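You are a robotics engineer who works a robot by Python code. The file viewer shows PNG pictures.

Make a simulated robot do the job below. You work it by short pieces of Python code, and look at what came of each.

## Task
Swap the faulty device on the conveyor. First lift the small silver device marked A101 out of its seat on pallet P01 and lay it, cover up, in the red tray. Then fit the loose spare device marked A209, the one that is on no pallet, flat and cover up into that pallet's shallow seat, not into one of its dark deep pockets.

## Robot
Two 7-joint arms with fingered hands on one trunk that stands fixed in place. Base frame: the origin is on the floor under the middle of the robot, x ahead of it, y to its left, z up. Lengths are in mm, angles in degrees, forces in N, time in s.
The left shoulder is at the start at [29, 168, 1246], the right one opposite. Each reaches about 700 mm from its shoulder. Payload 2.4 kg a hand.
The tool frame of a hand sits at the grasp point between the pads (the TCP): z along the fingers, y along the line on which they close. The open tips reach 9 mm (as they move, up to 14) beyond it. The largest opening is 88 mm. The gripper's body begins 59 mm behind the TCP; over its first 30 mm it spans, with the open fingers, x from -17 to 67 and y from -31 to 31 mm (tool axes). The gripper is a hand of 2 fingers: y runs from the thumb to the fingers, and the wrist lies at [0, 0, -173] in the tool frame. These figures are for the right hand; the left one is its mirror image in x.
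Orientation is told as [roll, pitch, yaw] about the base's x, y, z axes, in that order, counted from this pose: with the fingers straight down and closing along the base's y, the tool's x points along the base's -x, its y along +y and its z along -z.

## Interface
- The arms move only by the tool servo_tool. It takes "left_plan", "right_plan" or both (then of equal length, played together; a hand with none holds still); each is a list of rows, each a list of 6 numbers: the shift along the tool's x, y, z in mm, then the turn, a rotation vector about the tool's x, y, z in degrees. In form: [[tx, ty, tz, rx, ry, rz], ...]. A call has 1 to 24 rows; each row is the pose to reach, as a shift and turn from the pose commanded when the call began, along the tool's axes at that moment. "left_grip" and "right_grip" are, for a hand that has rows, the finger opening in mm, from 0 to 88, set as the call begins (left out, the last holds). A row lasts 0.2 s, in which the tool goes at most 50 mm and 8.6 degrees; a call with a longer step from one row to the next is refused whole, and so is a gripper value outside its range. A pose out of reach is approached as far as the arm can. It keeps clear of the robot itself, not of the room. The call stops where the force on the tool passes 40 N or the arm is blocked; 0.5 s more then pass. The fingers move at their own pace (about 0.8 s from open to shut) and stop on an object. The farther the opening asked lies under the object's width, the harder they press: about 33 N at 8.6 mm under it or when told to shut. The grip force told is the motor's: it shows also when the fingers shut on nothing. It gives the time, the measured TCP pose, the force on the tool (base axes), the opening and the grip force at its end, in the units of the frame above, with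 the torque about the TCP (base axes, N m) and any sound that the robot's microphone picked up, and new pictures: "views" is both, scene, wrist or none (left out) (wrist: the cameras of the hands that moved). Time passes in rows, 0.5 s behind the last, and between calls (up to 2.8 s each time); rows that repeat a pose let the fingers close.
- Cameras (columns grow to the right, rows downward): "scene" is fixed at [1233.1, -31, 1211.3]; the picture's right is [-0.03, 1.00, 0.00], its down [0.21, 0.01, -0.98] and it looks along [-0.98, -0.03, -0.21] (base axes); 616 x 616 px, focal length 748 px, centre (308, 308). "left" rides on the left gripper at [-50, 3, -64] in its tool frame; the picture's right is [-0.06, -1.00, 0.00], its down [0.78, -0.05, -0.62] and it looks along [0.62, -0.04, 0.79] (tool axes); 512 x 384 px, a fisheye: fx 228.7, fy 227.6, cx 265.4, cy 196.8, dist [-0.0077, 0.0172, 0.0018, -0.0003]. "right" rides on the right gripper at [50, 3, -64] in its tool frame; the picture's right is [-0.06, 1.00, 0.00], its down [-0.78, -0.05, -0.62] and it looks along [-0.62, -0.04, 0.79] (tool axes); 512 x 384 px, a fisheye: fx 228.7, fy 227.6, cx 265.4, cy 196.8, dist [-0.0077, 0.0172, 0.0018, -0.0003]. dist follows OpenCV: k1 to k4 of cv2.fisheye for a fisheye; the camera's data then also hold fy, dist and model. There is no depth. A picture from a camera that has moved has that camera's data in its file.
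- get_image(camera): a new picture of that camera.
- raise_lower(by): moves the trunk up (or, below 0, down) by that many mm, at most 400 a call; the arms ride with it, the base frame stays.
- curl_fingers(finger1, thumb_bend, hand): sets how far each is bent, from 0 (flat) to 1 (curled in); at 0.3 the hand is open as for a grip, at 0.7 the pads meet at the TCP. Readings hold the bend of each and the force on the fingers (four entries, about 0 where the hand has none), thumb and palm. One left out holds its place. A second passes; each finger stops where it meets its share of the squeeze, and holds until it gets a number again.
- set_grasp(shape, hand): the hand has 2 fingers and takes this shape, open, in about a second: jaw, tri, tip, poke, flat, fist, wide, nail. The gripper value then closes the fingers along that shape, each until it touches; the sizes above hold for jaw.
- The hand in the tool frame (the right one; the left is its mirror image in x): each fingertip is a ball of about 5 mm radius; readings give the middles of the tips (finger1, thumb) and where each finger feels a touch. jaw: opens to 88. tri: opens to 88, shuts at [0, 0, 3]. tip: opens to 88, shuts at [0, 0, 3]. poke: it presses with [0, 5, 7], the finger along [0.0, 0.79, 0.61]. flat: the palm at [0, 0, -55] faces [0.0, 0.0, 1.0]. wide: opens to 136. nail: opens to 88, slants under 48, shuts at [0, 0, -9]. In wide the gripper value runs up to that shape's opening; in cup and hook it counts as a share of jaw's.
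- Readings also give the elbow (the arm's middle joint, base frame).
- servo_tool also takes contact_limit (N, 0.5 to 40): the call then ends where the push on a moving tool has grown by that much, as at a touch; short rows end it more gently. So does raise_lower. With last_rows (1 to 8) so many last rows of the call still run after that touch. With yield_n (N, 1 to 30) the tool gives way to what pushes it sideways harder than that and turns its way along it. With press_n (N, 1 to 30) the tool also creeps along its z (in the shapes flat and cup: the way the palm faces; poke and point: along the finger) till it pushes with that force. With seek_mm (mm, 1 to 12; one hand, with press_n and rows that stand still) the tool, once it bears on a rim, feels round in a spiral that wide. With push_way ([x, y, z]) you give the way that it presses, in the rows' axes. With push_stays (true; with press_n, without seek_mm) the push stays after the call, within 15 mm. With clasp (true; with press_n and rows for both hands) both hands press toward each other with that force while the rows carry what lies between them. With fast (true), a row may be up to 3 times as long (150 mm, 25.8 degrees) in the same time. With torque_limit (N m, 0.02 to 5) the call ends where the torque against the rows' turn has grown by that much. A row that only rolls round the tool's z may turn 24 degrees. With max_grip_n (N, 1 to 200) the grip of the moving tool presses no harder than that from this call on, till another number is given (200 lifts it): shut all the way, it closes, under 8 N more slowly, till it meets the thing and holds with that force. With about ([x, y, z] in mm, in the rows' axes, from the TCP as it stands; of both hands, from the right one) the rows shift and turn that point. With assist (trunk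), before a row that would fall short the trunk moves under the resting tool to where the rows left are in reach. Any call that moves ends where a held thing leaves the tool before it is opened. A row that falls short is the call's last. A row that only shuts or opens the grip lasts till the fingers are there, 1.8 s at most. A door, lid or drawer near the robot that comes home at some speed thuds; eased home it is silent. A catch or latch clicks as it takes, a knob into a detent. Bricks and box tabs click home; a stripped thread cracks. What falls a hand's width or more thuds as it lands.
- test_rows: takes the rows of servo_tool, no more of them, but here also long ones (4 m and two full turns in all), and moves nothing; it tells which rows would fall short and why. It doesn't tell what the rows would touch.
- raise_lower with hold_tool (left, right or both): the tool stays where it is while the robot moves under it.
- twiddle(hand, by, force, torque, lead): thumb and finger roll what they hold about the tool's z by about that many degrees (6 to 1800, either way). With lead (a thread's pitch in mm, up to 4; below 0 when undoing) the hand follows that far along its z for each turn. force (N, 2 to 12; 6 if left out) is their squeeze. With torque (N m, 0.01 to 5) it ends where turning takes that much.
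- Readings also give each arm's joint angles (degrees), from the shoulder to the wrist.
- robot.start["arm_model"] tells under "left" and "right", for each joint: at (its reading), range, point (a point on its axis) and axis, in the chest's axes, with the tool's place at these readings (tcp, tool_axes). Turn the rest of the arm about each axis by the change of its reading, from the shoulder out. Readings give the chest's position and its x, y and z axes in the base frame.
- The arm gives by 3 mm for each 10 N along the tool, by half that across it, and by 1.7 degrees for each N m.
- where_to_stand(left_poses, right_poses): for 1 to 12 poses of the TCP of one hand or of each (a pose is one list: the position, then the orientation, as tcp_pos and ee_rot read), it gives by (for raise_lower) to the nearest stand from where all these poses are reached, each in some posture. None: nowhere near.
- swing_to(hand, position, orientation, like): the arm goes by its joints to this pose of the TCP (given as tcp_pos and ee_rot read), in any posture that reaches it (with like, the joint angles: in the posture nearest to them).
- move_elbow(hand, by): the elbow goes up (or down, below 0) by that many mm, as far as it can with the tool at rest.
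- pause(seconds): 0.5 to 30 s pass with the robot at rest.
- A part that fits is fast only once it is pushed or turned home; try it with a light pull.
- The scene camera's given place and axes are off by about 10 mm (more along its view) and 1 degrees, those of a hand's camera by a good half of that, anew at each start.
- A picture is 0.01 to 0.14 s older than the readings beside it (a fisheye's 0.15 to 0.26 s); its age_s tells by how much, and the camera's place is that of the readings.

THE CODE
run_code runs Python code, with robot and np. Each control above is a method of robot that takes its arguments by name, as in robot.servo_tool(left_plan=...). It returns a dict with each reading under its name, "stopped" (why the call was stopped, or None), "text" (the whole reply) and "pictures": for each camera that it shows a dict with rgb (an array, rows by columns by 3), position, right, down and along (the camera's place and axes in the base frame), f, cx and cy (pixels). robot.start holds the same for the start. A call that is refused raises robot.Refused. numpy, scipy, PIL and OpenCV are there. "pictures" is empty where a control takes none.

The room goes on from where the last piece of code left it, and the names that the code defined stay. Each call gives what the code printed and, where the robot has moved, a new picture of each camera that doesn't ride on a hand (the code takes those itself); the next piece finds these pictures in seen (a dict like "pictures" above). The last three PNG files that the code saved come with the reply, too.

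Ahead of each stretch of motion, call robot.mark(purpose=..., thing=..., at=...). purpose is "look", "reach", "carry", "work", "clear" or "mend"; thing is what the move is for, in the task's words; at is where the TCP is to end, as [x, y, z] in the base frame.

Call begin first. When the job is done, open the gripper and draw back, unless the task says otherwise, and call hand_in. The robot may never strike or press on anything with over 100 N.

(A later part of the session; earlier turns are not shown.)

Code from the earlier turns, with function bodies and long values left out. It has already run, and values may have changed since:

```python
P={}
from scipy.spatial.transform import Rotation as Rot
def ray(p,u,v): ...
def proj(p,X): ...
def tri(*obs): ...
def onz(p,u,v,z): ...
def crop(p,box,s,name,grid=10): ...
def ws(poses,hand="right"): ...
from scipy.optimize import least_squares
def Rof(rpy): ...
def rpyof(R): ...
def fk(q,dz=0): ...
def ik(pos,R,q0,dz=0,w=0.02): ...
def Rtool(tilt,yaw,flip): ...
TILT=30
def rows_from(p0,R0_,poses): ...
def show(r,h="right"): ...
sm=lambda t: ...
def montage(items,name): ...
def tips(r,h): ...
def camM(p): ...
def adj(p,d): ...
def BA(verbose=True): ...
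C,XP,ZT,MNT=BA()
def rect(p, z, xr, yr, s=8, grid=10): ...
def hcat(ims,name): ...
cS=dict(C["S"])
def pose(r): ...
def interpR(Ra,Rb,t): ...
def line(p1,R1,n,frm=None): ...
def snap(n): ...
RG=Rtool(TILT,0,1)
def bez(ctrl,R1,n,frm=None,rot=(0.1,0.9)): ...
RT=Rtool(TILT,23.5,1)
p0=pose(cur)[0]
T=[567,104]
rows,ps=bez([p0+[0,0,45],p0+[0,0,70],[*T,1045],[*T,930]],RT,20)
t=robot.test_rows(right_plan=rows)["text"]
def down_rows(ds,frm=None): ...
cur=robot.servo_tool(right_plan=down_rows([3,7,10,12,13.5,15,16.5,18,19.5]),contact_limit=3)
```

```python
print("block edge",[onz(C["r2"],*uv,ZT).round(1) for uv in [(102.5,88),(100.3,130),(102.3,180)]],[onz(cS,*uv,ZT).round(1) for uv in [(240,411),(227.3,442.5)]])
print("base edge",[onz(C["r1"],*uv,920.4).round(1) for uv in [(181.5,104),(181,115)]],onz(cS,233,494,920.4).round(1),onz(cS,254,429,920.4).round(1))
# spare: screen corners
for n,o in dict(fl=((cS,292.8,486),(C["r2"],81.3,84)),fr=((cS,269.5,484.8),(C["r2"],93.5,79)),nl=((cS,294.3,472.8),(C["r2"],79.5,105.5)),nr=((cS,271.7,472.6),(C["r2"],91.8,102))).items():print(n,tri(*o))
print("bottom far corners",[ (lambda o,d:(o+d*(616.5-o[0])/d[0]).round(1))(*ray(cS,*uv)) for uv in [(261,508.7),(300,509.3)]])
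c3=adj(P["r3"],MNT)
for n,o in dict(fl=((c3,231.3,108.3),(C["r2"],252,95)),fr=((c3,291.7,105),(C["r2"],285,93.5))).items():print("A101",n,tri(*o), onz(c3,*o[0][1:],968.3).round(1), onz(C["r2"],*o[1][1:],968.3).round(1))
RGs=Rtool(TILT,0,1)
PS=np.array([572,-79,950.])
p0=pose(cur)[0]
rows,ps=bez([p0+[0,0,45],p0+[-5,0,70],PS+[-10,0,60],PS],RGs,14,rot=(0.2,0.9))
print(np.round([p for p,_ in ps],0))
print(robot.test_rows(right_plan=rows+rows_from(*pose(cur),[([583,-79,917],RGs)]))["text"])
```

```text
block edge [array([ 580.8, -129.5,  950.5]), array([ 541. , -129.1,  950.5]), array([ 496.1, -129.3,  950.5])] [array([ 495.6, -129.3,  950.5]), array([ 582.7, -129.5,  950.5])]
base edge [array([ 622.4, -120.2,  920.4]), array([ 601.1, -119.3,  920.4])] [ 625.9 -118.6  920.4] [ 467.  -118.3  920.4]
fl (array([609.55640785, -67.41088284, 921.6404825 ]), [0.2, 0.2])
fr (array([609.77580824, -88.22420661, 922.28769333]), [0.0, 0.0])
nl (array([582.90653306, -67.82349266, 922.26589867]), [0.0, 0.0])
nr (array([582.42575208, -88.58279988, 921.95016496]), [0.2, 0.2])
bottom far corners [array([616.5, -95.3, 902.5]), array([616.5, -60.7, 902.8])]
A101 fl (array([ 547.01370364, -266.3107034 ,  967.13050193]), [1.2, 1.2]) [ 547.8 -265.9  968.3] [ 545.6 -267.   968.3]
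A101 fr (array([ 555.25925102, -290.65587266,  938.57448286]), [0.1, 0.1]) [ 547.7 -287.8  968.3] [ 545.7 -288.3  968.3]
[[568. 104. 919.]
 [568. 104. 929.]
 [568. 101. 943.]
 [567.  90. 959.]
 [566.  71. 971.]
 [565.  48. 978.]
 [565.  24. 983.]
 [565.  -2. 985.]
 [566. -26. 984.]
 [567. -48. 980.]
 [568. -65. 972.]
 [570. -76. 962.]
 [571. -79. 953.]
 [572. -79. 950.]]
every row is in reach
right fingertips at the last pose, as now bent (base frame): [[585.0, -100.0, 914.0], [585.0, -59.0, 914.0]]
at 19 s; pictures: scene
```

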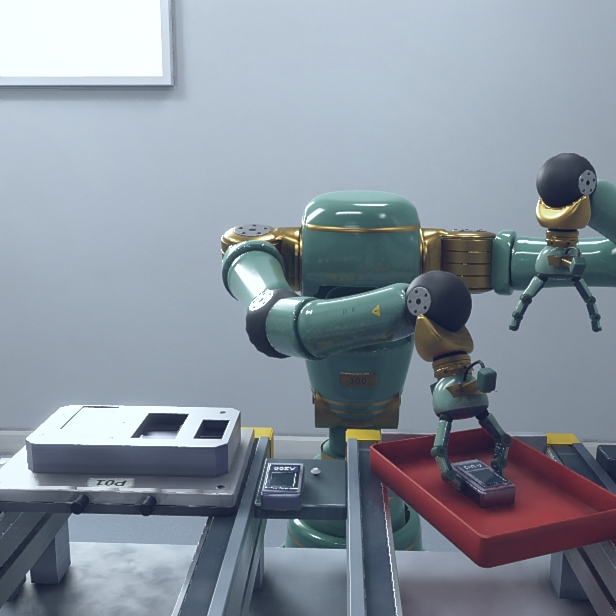

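```python
robot.mark(purpose="clear",thing="device A101",at=pose(cur)[0].tolist())
cur=robot.servo_tool(right_plan=[[0,0,0,0,0,0]],right_grip=48);show(cur)
p0=pose(cur)[0]
PS=np.array([579,-78.5,945.])
rows,ps=bez([p0+[0,0,45],p0+[-5,0,65],PS+[-10,0,60],PS],RGs,14,rot=(0.2,0.9))
robot.mark(purpose="reach",thing="spare device A209",at=[583,-78.5,917])
cur=robot.servo_tool(right_plan=rows);show(cur);print(tips(cur,"right"))
snap("r7");rd7=cur
crop(P["r7"],(0,0,512,384),3,"a.png",grid=20)
c7=adj(P["r7"],MNT)
hcat([rect(c7,922,(540,630),(-125,-35)),rect(c3,968.3,(478,568),(-323,-233))],"b.png")
```

```text
stopped None | t 20.2
  tcp_pos [568.0, 103.5, 915.2]
  ee_rot [0.1, 30.1, -156.5]
  ft_force [-0.2, -0.7, -0.2]
  moment [0.0, -0.03, 0.01]
  gripper_width 47.6
  grip_force 0.1
  fingertips [[-0.5, 29.4, 3.2], [0.1, -29.2, 2.3]]
  finger forces [0.0, 0.1, 0.1, 0.1, 0.0, 0.1]
  joint angles [84.3, -8.6, -55.9, 51.5, 42.5, -80.9, 116.1]
stopped None | t 23.5
  tcp_pos [579.9, -79.0, 945.4]
  ee_rot [0.2, 29.9, -179.8]
  ft_force [0.7, 0.7, 0.2]
  moment [0.01, 0.0, 0.0]
  gripper_width 47.7
  grip_force 0.0
  fingertips [[0.5, 29.7, 3.8], [0.1, -29.2, 2.3]]
  finger forces [0.0, 0.0, 0.0, 0.0, 0.0, 0.0]
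  joint angles [80.5, 15.7, -48.6, 74.0, 40.3, -95.6, 128.4]
[[ 582.279715   -108.70495775  942.44492951]
 [ 581.08210766  -49.8039022   943.3676382 ]]
at 23 s; pictures: scene, a.png, b.png
```

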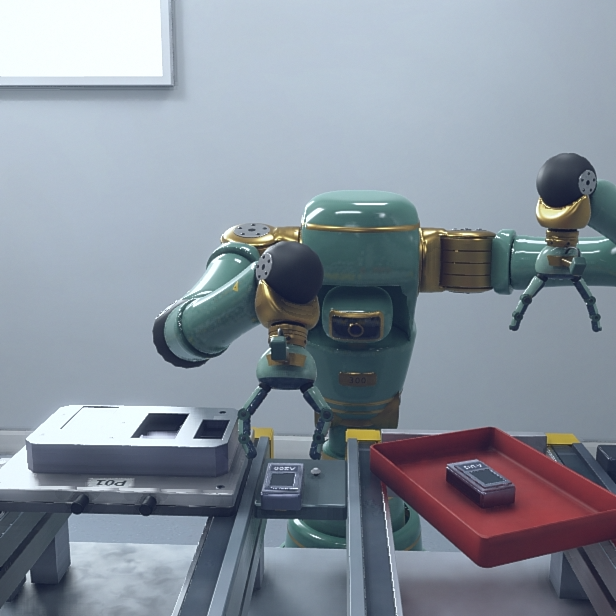

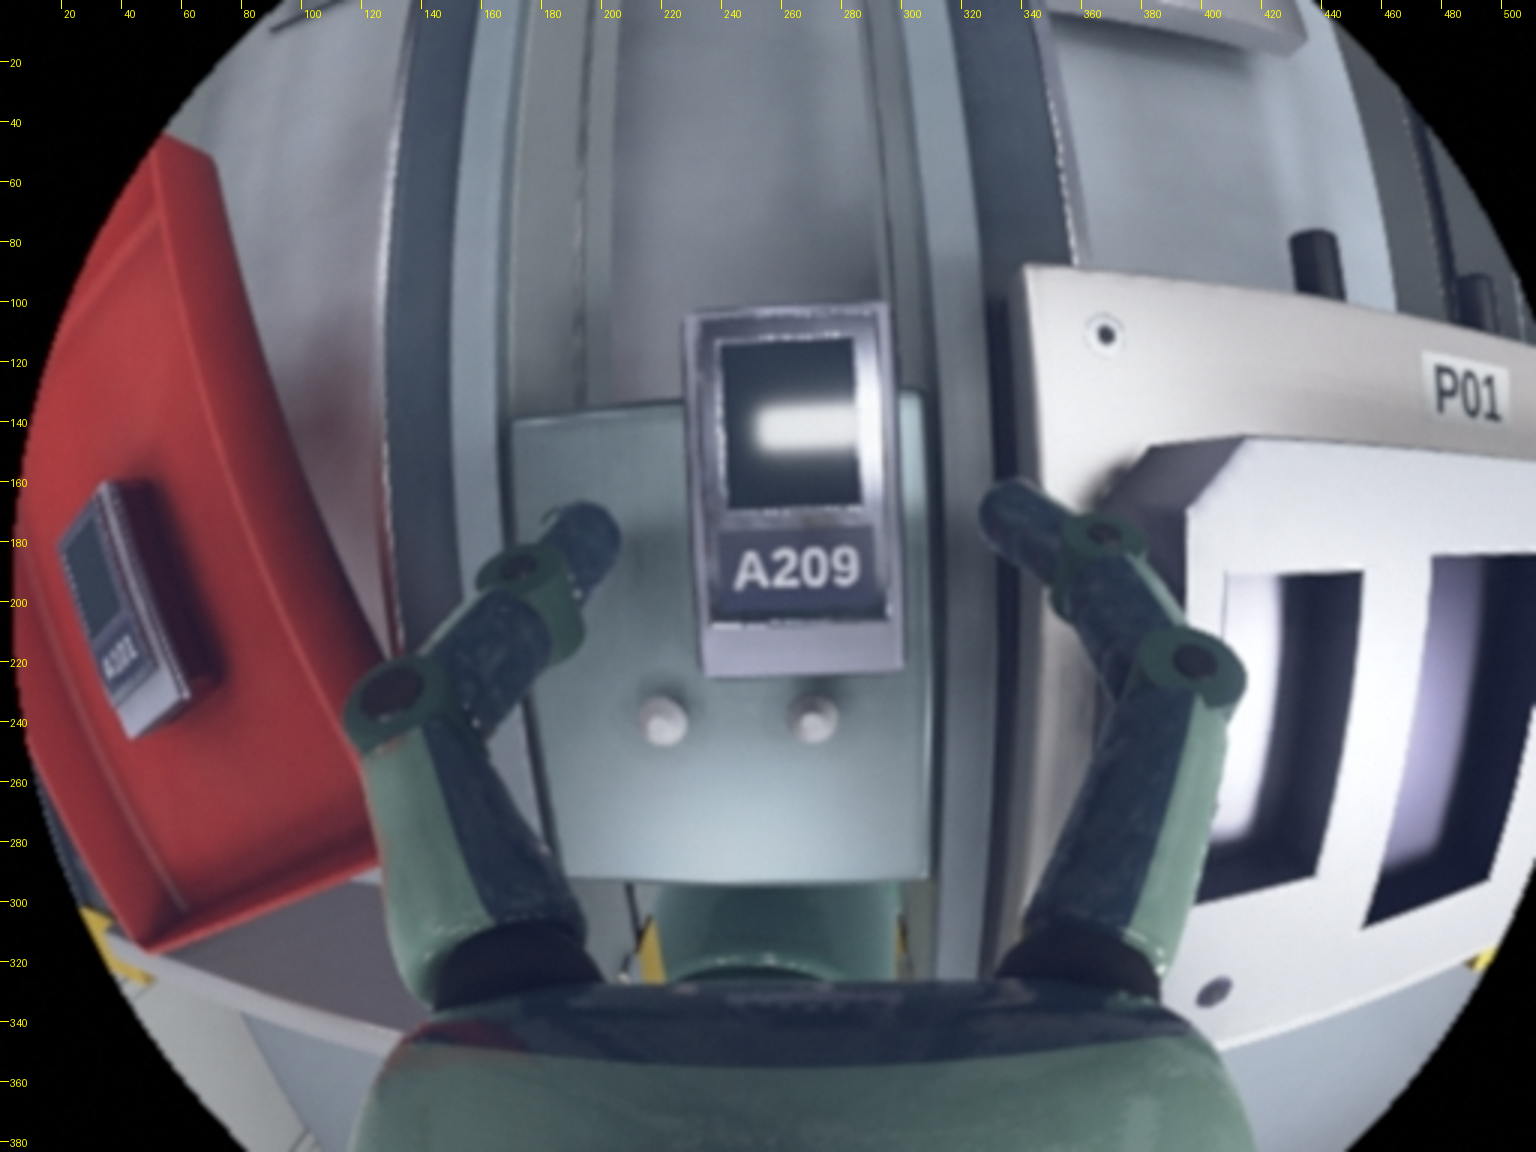

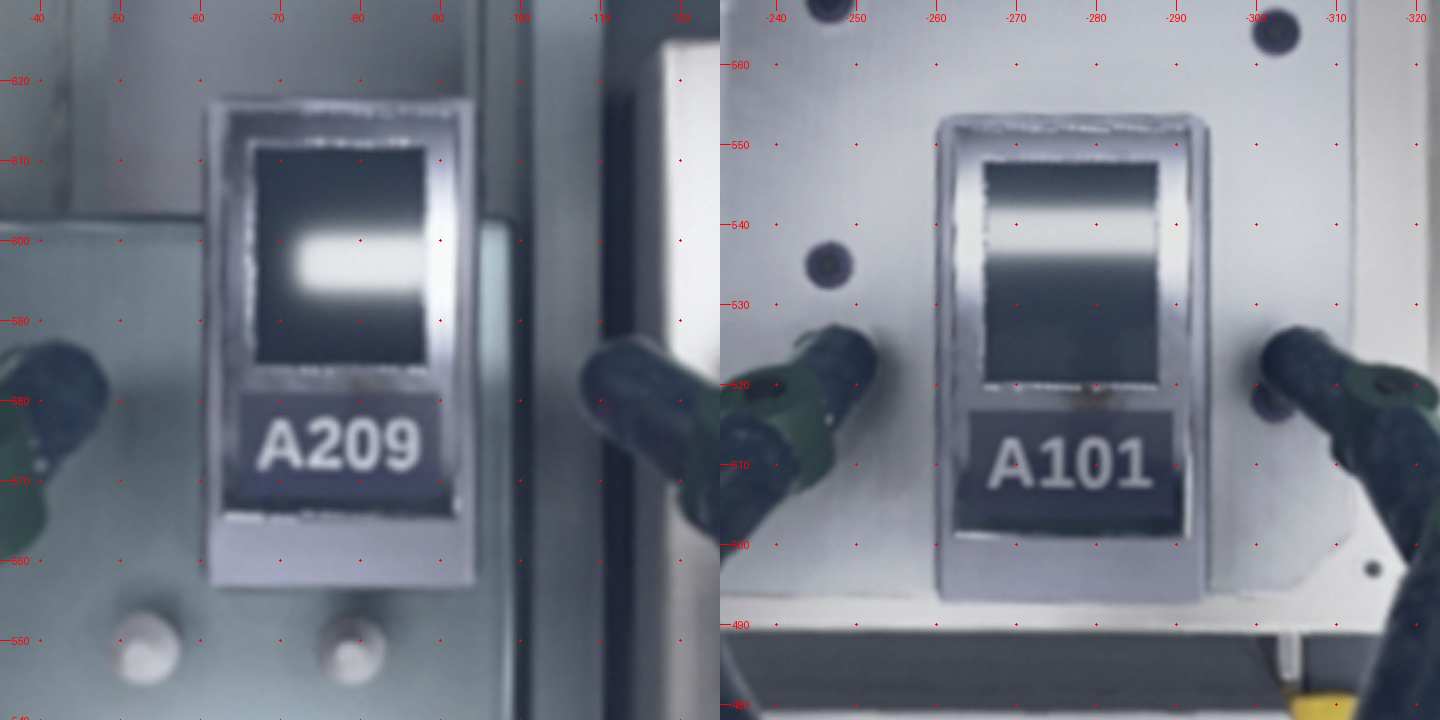

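```python
G2=np.array([582.2,-77.4,917.0])
robot.mark(purpose="reach",thing="spare device A209",at=G2.tolist())
cur=robot.servo_tool(right_plan=line(G2,RGs,6),contact_limit=6);show(cur);print(tips(cur,"right"))
snap("r8");rd8=cur
c8=adj(P["r8"],MNT)
a=crop(P["r8"],(150,60,380,280),4,"tmp_.jpg",grid=20);b=crop(P["r3"],(150,60,380,280),4,"tmp_.jpg",grid=20)
hcat([a,b],"a.png")
crop(robot.get_image(camera="scene")["pictures"]["scene"],(210,400,360,530),7,"c.png")
```

```text
stopped None | t 25.3
  tcp_pos [581.6, -76.1, 917.1]
  ee_rot [0.2, 29.9, -179.8]
  ft_force [0.6, 1.9, 1.0]
  moment [-0.04, -0.02, 0.01]
  gripper_width 46.6
  grip_force 0.0
  fingertips [[0.6, 27.9, 4.8], [0.1, -29.2, 2.3]]
  finger forces [1.1, 0.0, 0.1, 0.1, 0.0, 0.0]
  joint angles [77.0, 15.9, -49.3, 74.0, 38.4, -92.5, 128.7]
[[ 584.56174693 -104.00641674  913.32243996]
 [ 582.78210766  -46.9039022   915.0676382 ]]
at 25 s; pictures: scene, a.png, c.png
```

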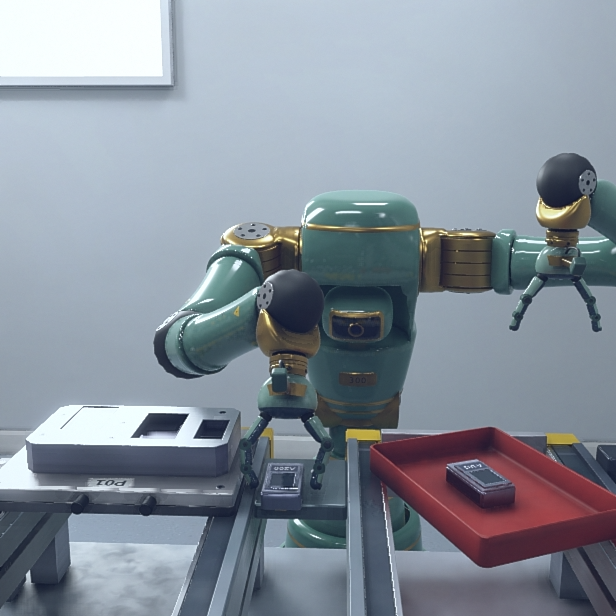

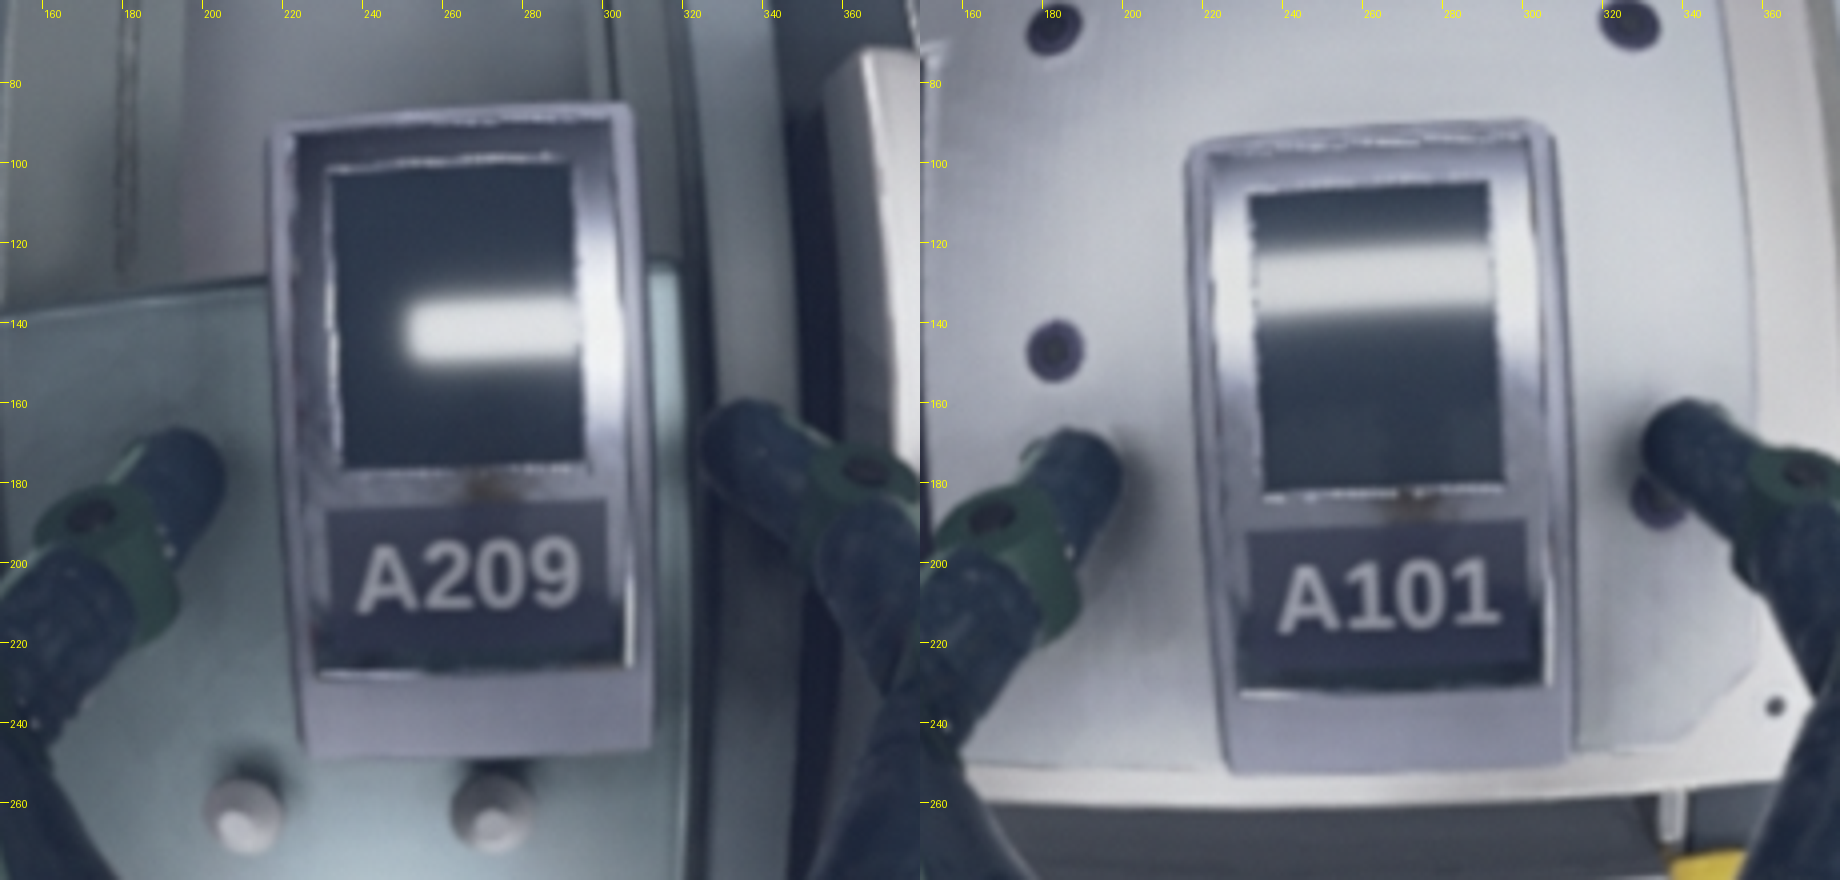

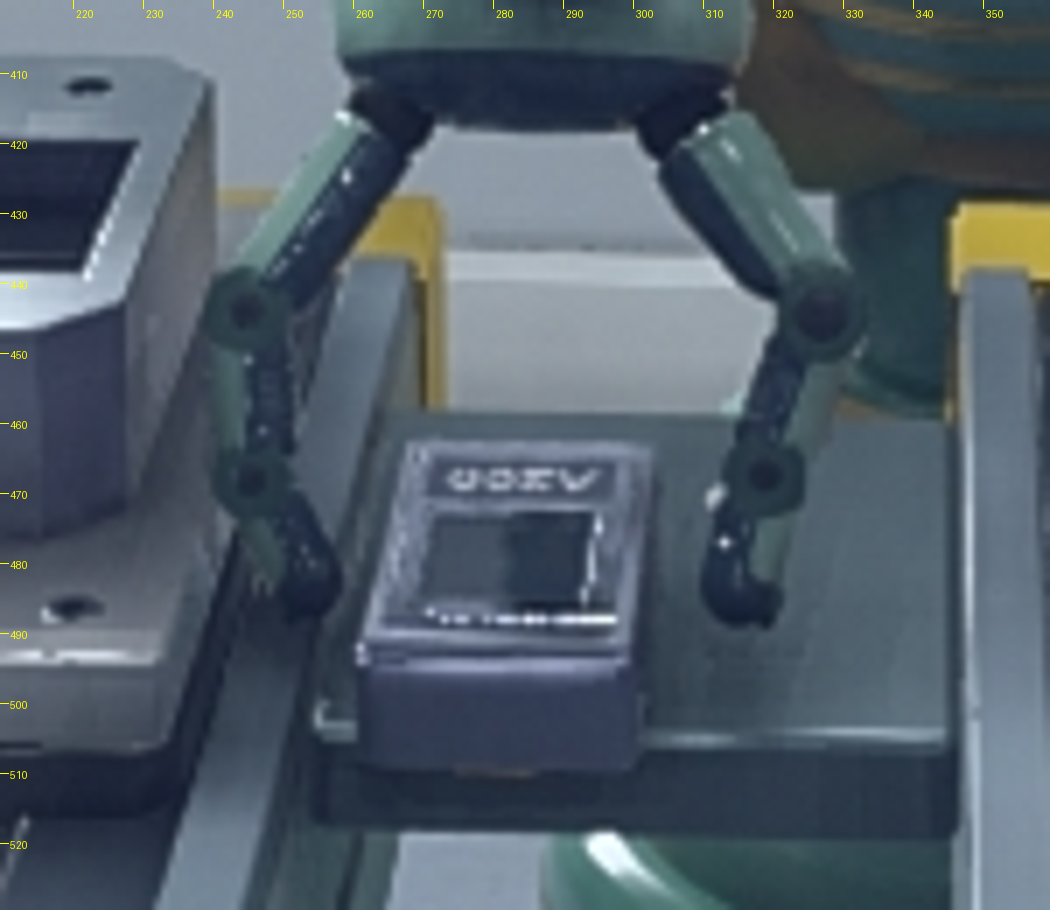

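```python
cur=robot.servo_tool(right_plan=[[0,0,0,0,0,0]],right_grip=20,max_grip_n=15);show(cur);print(tips(cur,"right"))
snap("r9");rd9=cur
a=crop(P["r9"],(150,60,380,280),4,"tmp_.jpg",grid=20);b=crop(P["r4"],(150,60,380,280),4,"tmp_.jpg",grid=20)
hcat([a,b],"a.png")
crop(robot.get_image(camera="scene")["pictures"]["scene"],(210,400,360,530),7,"c.png")
```

```text
stopped None | t 26.3
  tcp_pos [582.2, -78.0, 914.6]
  ee_rot [-0.2, 29.8, 180.0]
  ft_force [0.2, -0.1, -0.7]
  moment [0.01, 0.02, 0.01]
  gripper_width 31.3
  grip_force 15.1
  fingertips [[0.1, 21.7, 2.7], [-0.4, -20.5, 3.2]]
  finger forces [13.8, 0.0, 0.0, 0.0, 13.8, 0.1]
  joint angles [76.9, 15.9, -49.1, 74.0, 38.6, -92.2, 128.7]
[[583.66624242 -99.69044304 912.2410142 ]
 [583.40763817 -57.48895481 911.68647375]]
at 26 s; pictures: scene, a.png, c.png
```

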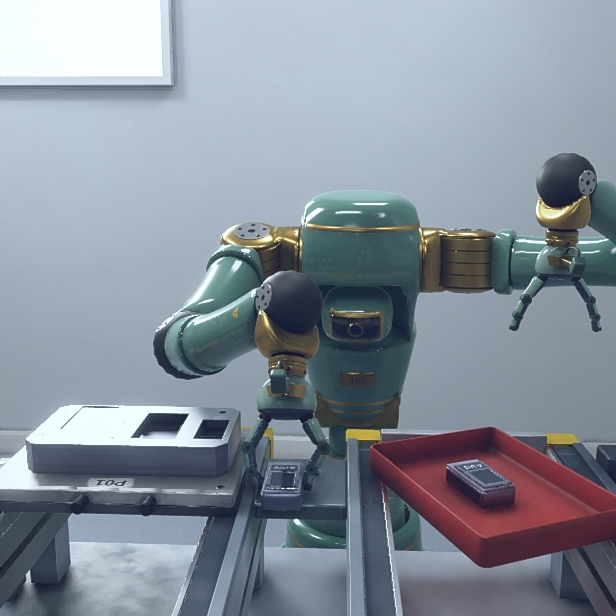

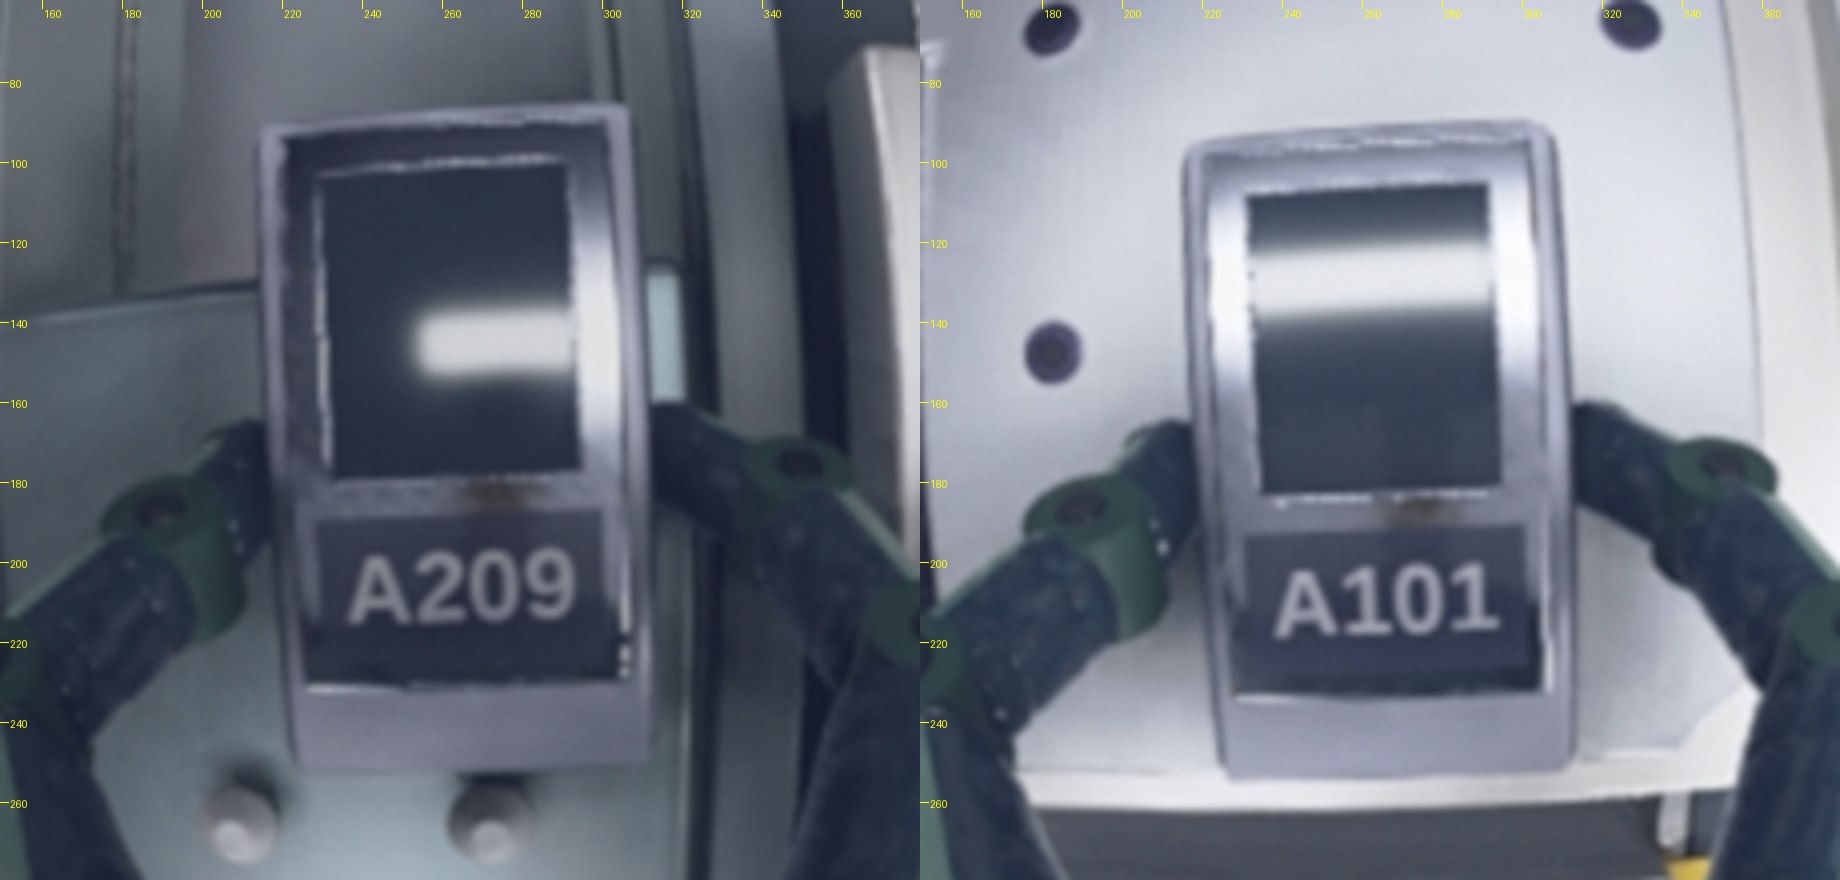

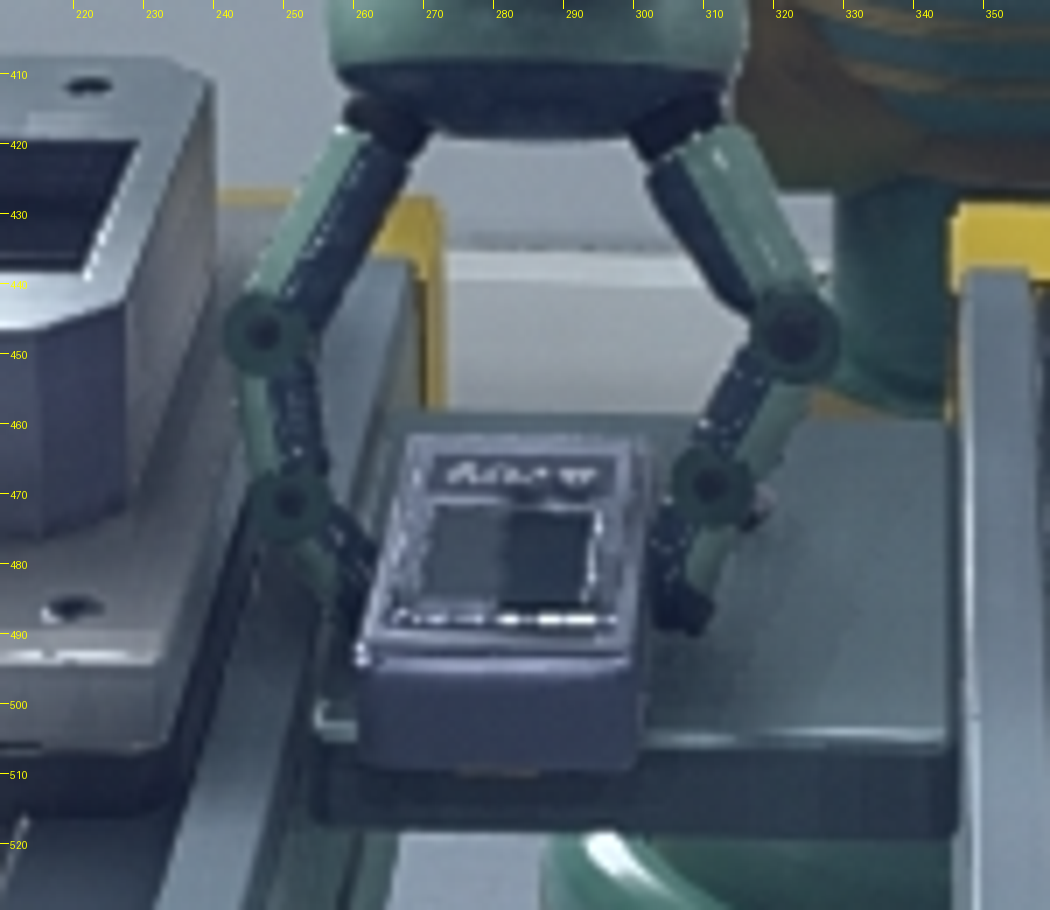

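```python
p0=pose(cur)[0]
H=np.array([517.3,-277.3,971.])
rows,ps=bez([p0+[0,0,60],p0+[0,0,115],H+[0,0,50],H],RG,16)
print(np.round([p for p,_ in ps],0))
t=robot.test_rows(right_plan=rows)["text"];print(t)
assert t.startswith("every") and all(p[2]>972 for p,_ in ps if -250<p[1]<-92)
robot.mark(purpose="carry",thing="spare device A209",at=[517.3,-277.3,961.5])
cur=robot.servo_tool(right_plan=rows);show(cur);print(tips(cur,"right"))
snap("r10");rd10=cur
a=crop(P["r10"],(150,40,380,280),4,"tmp_.jpg",grid=20);b=crop(P["r4"],(150,40,380,280),4,"tmp_.jpg",grid=20)
hcat([a,b],"a.png")
P["s10"]=robot.get_image(camera="scene")["pictures"]["scene"]
crop(P["s10"],(30,360,160,450),9,"c.png")
```

```text
[[ 582.  -78.  918.]
 [ 582.  -78.  927.]
 [ 582.  -79.  940.]
 [ 581.  -83.  958.]
 [ 577.  -93.  976.]
 [ 572. -110.  991.]
 [ 564. -133. 1001.]
 [ 556. -157. 1006.]
 [ 548. -182. 1008.]
 [ 541. -206. 1007.]
 [ 533. -228. 1004.]
 [ 527. -248.  998.]
 [ 522. -263.  991.]
 [ 519. -273.  982.]
 [ 517. -277.  974.]
 [ 517. -277.  971.]]
every row is in reach
right fingertips at the last pose, as now bent (base frame): [[518.0, -297.0, 970.0], [518.0, -256.0, 970.0]]
stopped None | t 30.7
  tcp_pos [516.3, -275.7, 972.5]
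  ee_rot [0.0, 30.1, -179.9]
  ft_force [0.6, -0.3, -0.1]
  moment [-0.03, 0.0, -0.01]
  gripper_width 31.0
  grip_force 15.2
  fingertips [[0.1, 21.7, 2.7], [-0.4, -20.5, 3.2]]
  finger forces [14.5, 0.0, 0.0, 0.0, 14.5, 0.1]
  joint angles [70.8, 48.0, -32.8, 93.8, 56.1, -99.1, 114.5]
[[ 517.77846556 -297.39745264  970.21424224]
 [ 517.52299264 -255.19783425  969.53091116]]
at 31 s; pictures: scene, a.png, c.png
```

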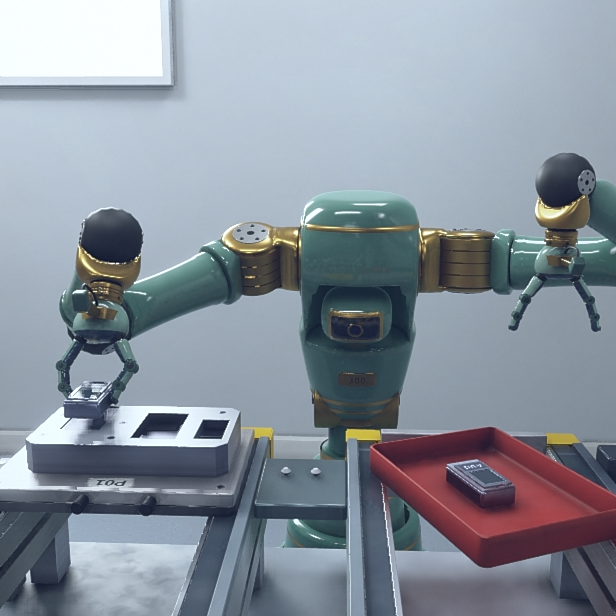

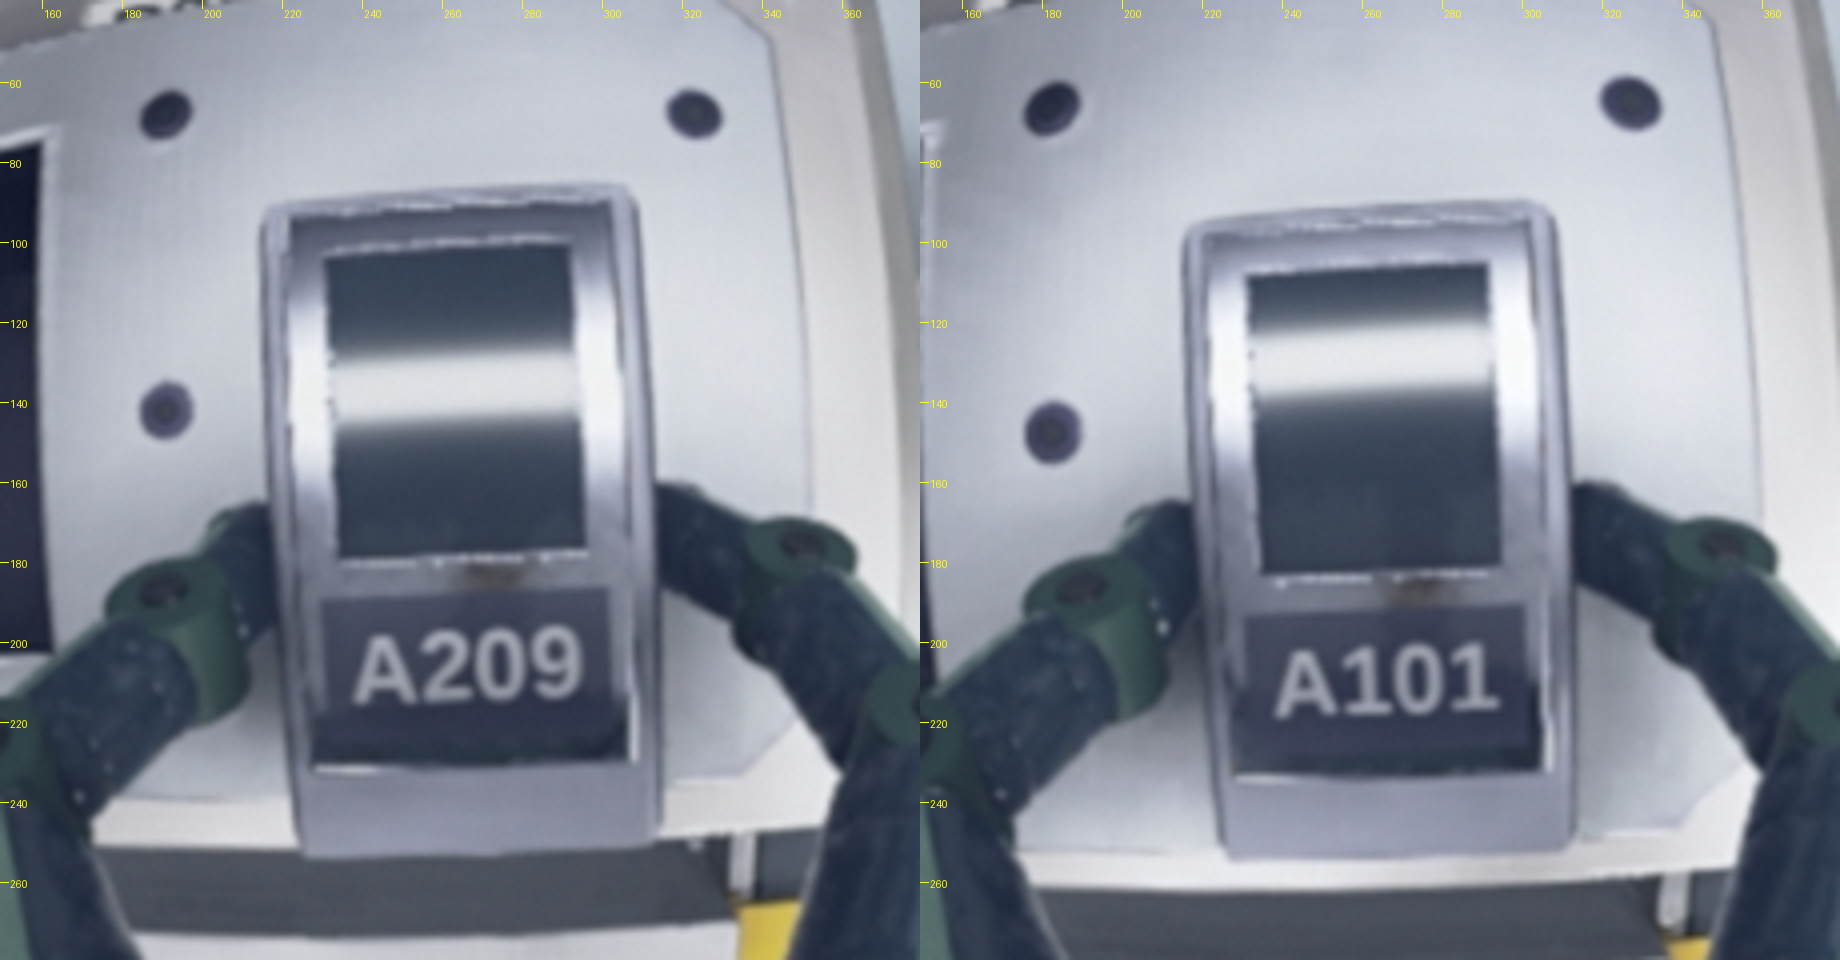

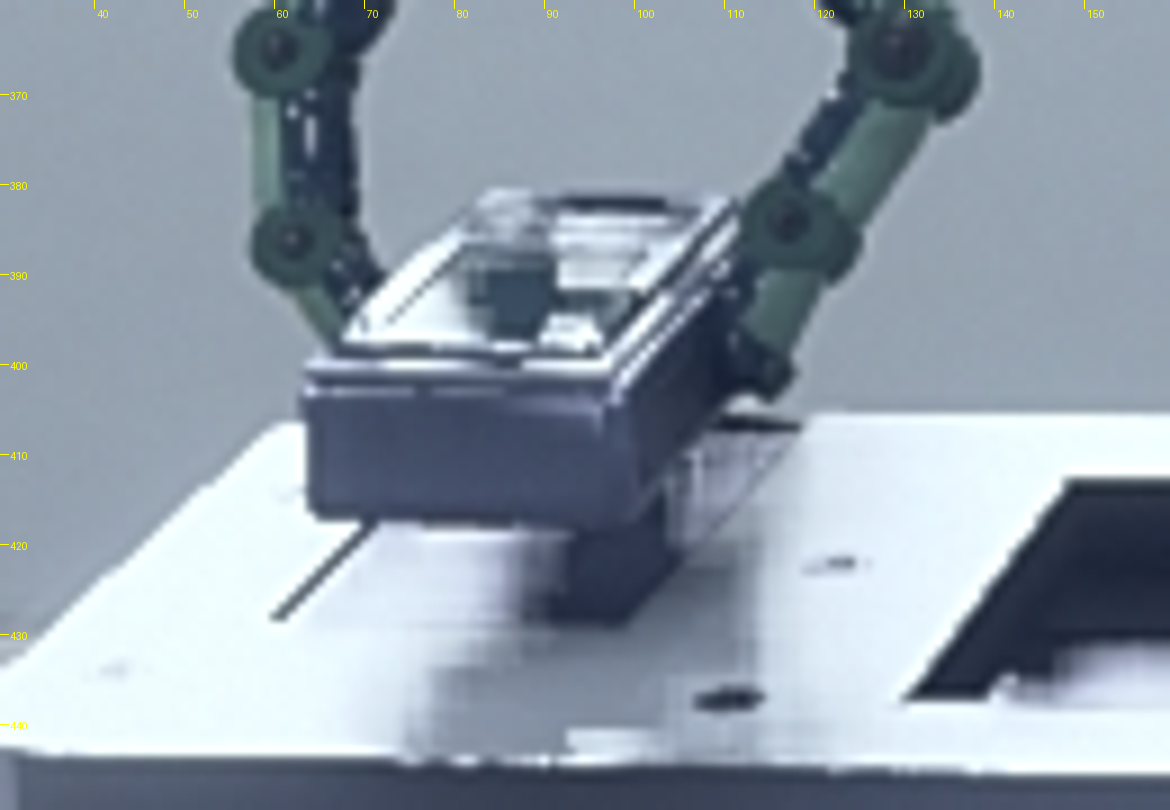

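```python
def blob(p,uv,rad):
    g=p["rgb"].astype(float).mean(2);u,v=uv
    for _ in range(4):
        u0,v0=int(round(u)),int(round(v));w=g[v0-rad:v0+rad+1,u0-rad:u0+rad+1]
        V,U=np.mgrid[v0-rad:v0+rad+1,u0-rad:u0+rad+1]
        bg=np.median(np.r_[w[0],w[-1],w[:,0],w[:,-1]]);fg=np.percentile(w,8)
        m=np.clip(((bg-w)/(bg-fg)-0.3)/0.4,0,1)
        u,v=(m*U).sum()/m.sum(),(m*V).sum()/m.sum()
    return np.array([u,v])
def locate(p,names=("h1","h2","h3","h4"),extra={}):
    c=adj(p,MNT);ob={}
    for n in names: ob[n]=blob(p,proj(c,XP[n])[0],11)
    ob.update(extra)
    def f(d):
        cc=adj(c,d)
        return np.r_[d/[2,2,2,.3,.3,.3],np.concatenate([(proj(cc,XP[n])[0]-uv)/0.25 for n,uv in ob.items()])]
    s_=least_squares(f,np.zeros(6));cc=adj(c,s_.x)
    print("corr",(cc["position"]-c["position"]).round(2),s_.x[3:].round(2),"res",(s_.fun[6:]*.25).round(2))
    return cc
L3=locate(P["r3"]);L10=locate(P["r10"]);L2=locate(P["r2"],names=("h1","h2","h3","h4","h5"))
def edges(c,z,cx,cy):
    # screen + label edges in a rectified view
    s_=10;xr=(cx-36,cx+36);yr=(cy-22,cy+22)
    return rect(c,z,xr,yr,s=s_,grid=5)
hcat([edges(L3,968.3,522,-277),edges(L10,979.3,522,-277),rect(L2,ZT,(486-2,558-2),(-299,-255),s=10,grid=5)],"a.png")
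for nm,c,z,uvs in [("A101",L3,968.3,[(231.3,108.3),(291.7,105),(235.3,182.5),(295.5,180.3),(230.7,192.5),(301,189.3)]),("A209",L10,979.3,[(230.5,103.8),(292,100.2),(234,178.7),(295.8,176.2),(229.3,189.3),(301.5,186)])]:
    print(nm,[onz(c,*uv,z)[:2].round(1).tolist() for uv in uvs])
cs=dict(C["S"])
print("seat",[onz(cs,*uv,ZT).round(1) for uv in [(59.5,428.3),(82.7,405.6),(118.4,406.6)]],[onz(L2,*uv,ZT).round(1) for uv in [(244.7,181),(299.3,178.8)]])
```

```text
corr [-1.57  0.31 -1.42] [0.2  0.33 0.11] res [ 0.09 -0.09  0.01  0.13 -0.08 -0.07  0.02 -0.01]
corr [-0.91  0.71  0.11] [0.25 0.33 0.11] res [ 0.1  -0.1  -0.01  0.15 -0.1  -0.07  0.05 -0.03]
corr [ 0.58  0.93 -0.55] [0.1  0.19 0.2 ] res [ 0.08 -0.28 -0.06  0.18 -0.23  0.06 -0.03 -0.    0.26 -0.  ]
A101 [[546.1, -266.3], [546.0, -287.9], [519.1, -266.4], [518.8, -287.8], [515.5, -264.5], [515.5, -289.6]]
A209 [[544.2, -265.7], [544.3, -287.4], [517.3, -265.8], [517.2, -287.3], [513.7, -263.9], [513.7, -289.2]]
seat [array([ 554.9, -296.2,  950.5]), array([ 487.6, -296.6,  950.5]), array([ 488.7, -258.3,  950.5])] [array([ 488.5, -258.1,  950.5]), array([ 488.5, -297.1,  950.5])]
at 31 s; pictures: a.png
```

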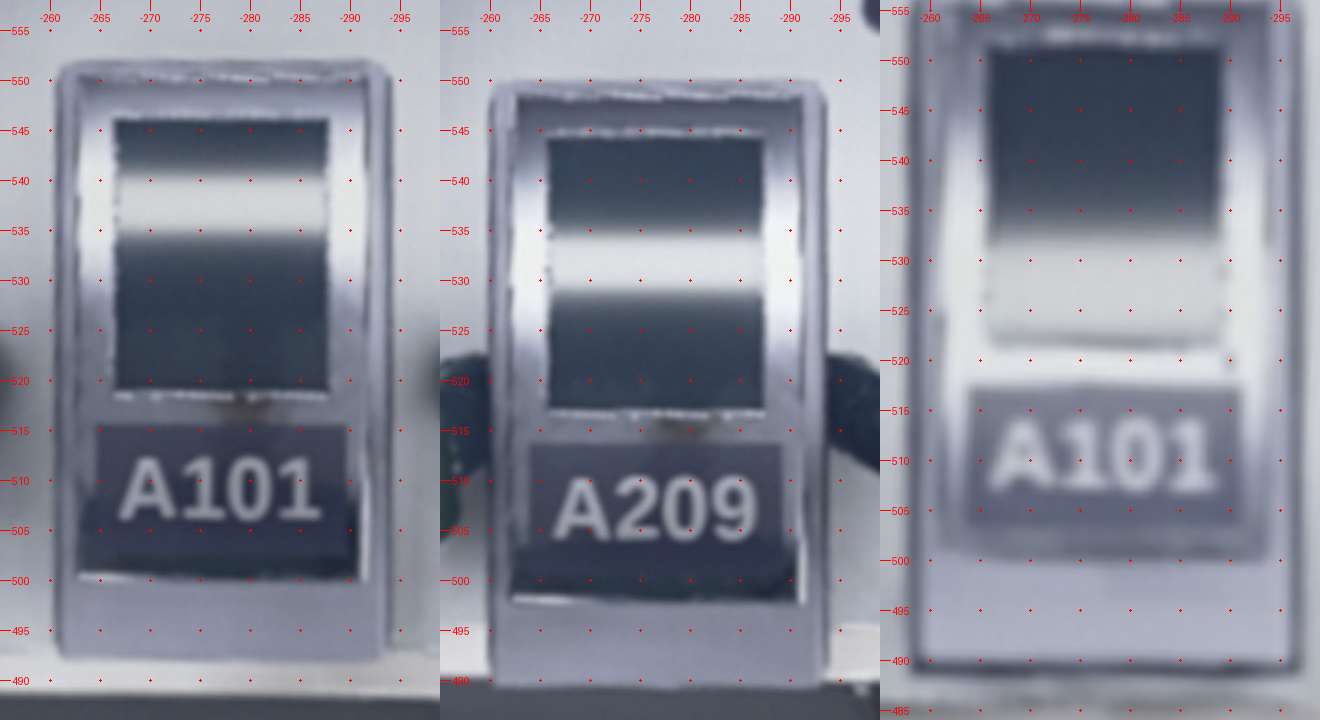

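```python
p0,Ra=pose(cur)
Rn=Rot.from_euler("yz",[-0.8,-0.2],degrees=True).as_matrix()@Ra
d=np.array([1.8,-0.7,0])
ps=[(p0+d*f-[0,0,dz],interpR(Ra,Rn,f)) for f,dz in [(0.5,2),(1,4.5),(1,6.5),(1,8),(1,9),(1,10),(1,11),(1,12),(1,13),(1,14),(1,15)]]
cur=robot.servo_tool(right_plan=rows_from(p0,Ra,ps),contact_limit=4);show(cur)
snap("r11");rd11=cur
L11=locate(P["r11"])
hcat([edges(L3,968.3,522,-277),edges(L11,968.3,522,-277)],"a.png")
P["s11"]=robot.get_image(camera="scene")["pictures"]["scene"]
montage([(P["s11"],(45,380,135,440),10,10),(P["s2"],(45,380,135,440),10,10)],"c.png")
```

```text
stopped stopped in row 11 (right hand): the force on the tool changed by as much as was asked; the commanded pose now lies on the row's line, as far along as the tool got | t 33.3
  tcp_pos [518.3, -276.1, 962.1]
  ee_rot [0.0, 30.8, 179.8]
  ft_force [0.4, 0.2, -0.7]
  moment [0.0, -0.02, -0.04]
  gripper_width 31.2
  grip_force 14.8
  fingertips [[0.1, 20.4, 3.3], [-0.4, -20.5, 3.2]]
  finger forces [15.6, 0.1, 0.0, 0.0, 15.3, 0.0]
  joint angles [68.6, 48.3, -32.7, 94.4, 55.0, -96.8, 114.9]
corr [-1.07  0.08 -0.43] [0.13 0.15 0.09] res [ 0.04 -0.06  0.03  0.08 -0.07 -0.05  0.02  0.  ]
at 33 s; pictures: scene, a.png, c.png
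```

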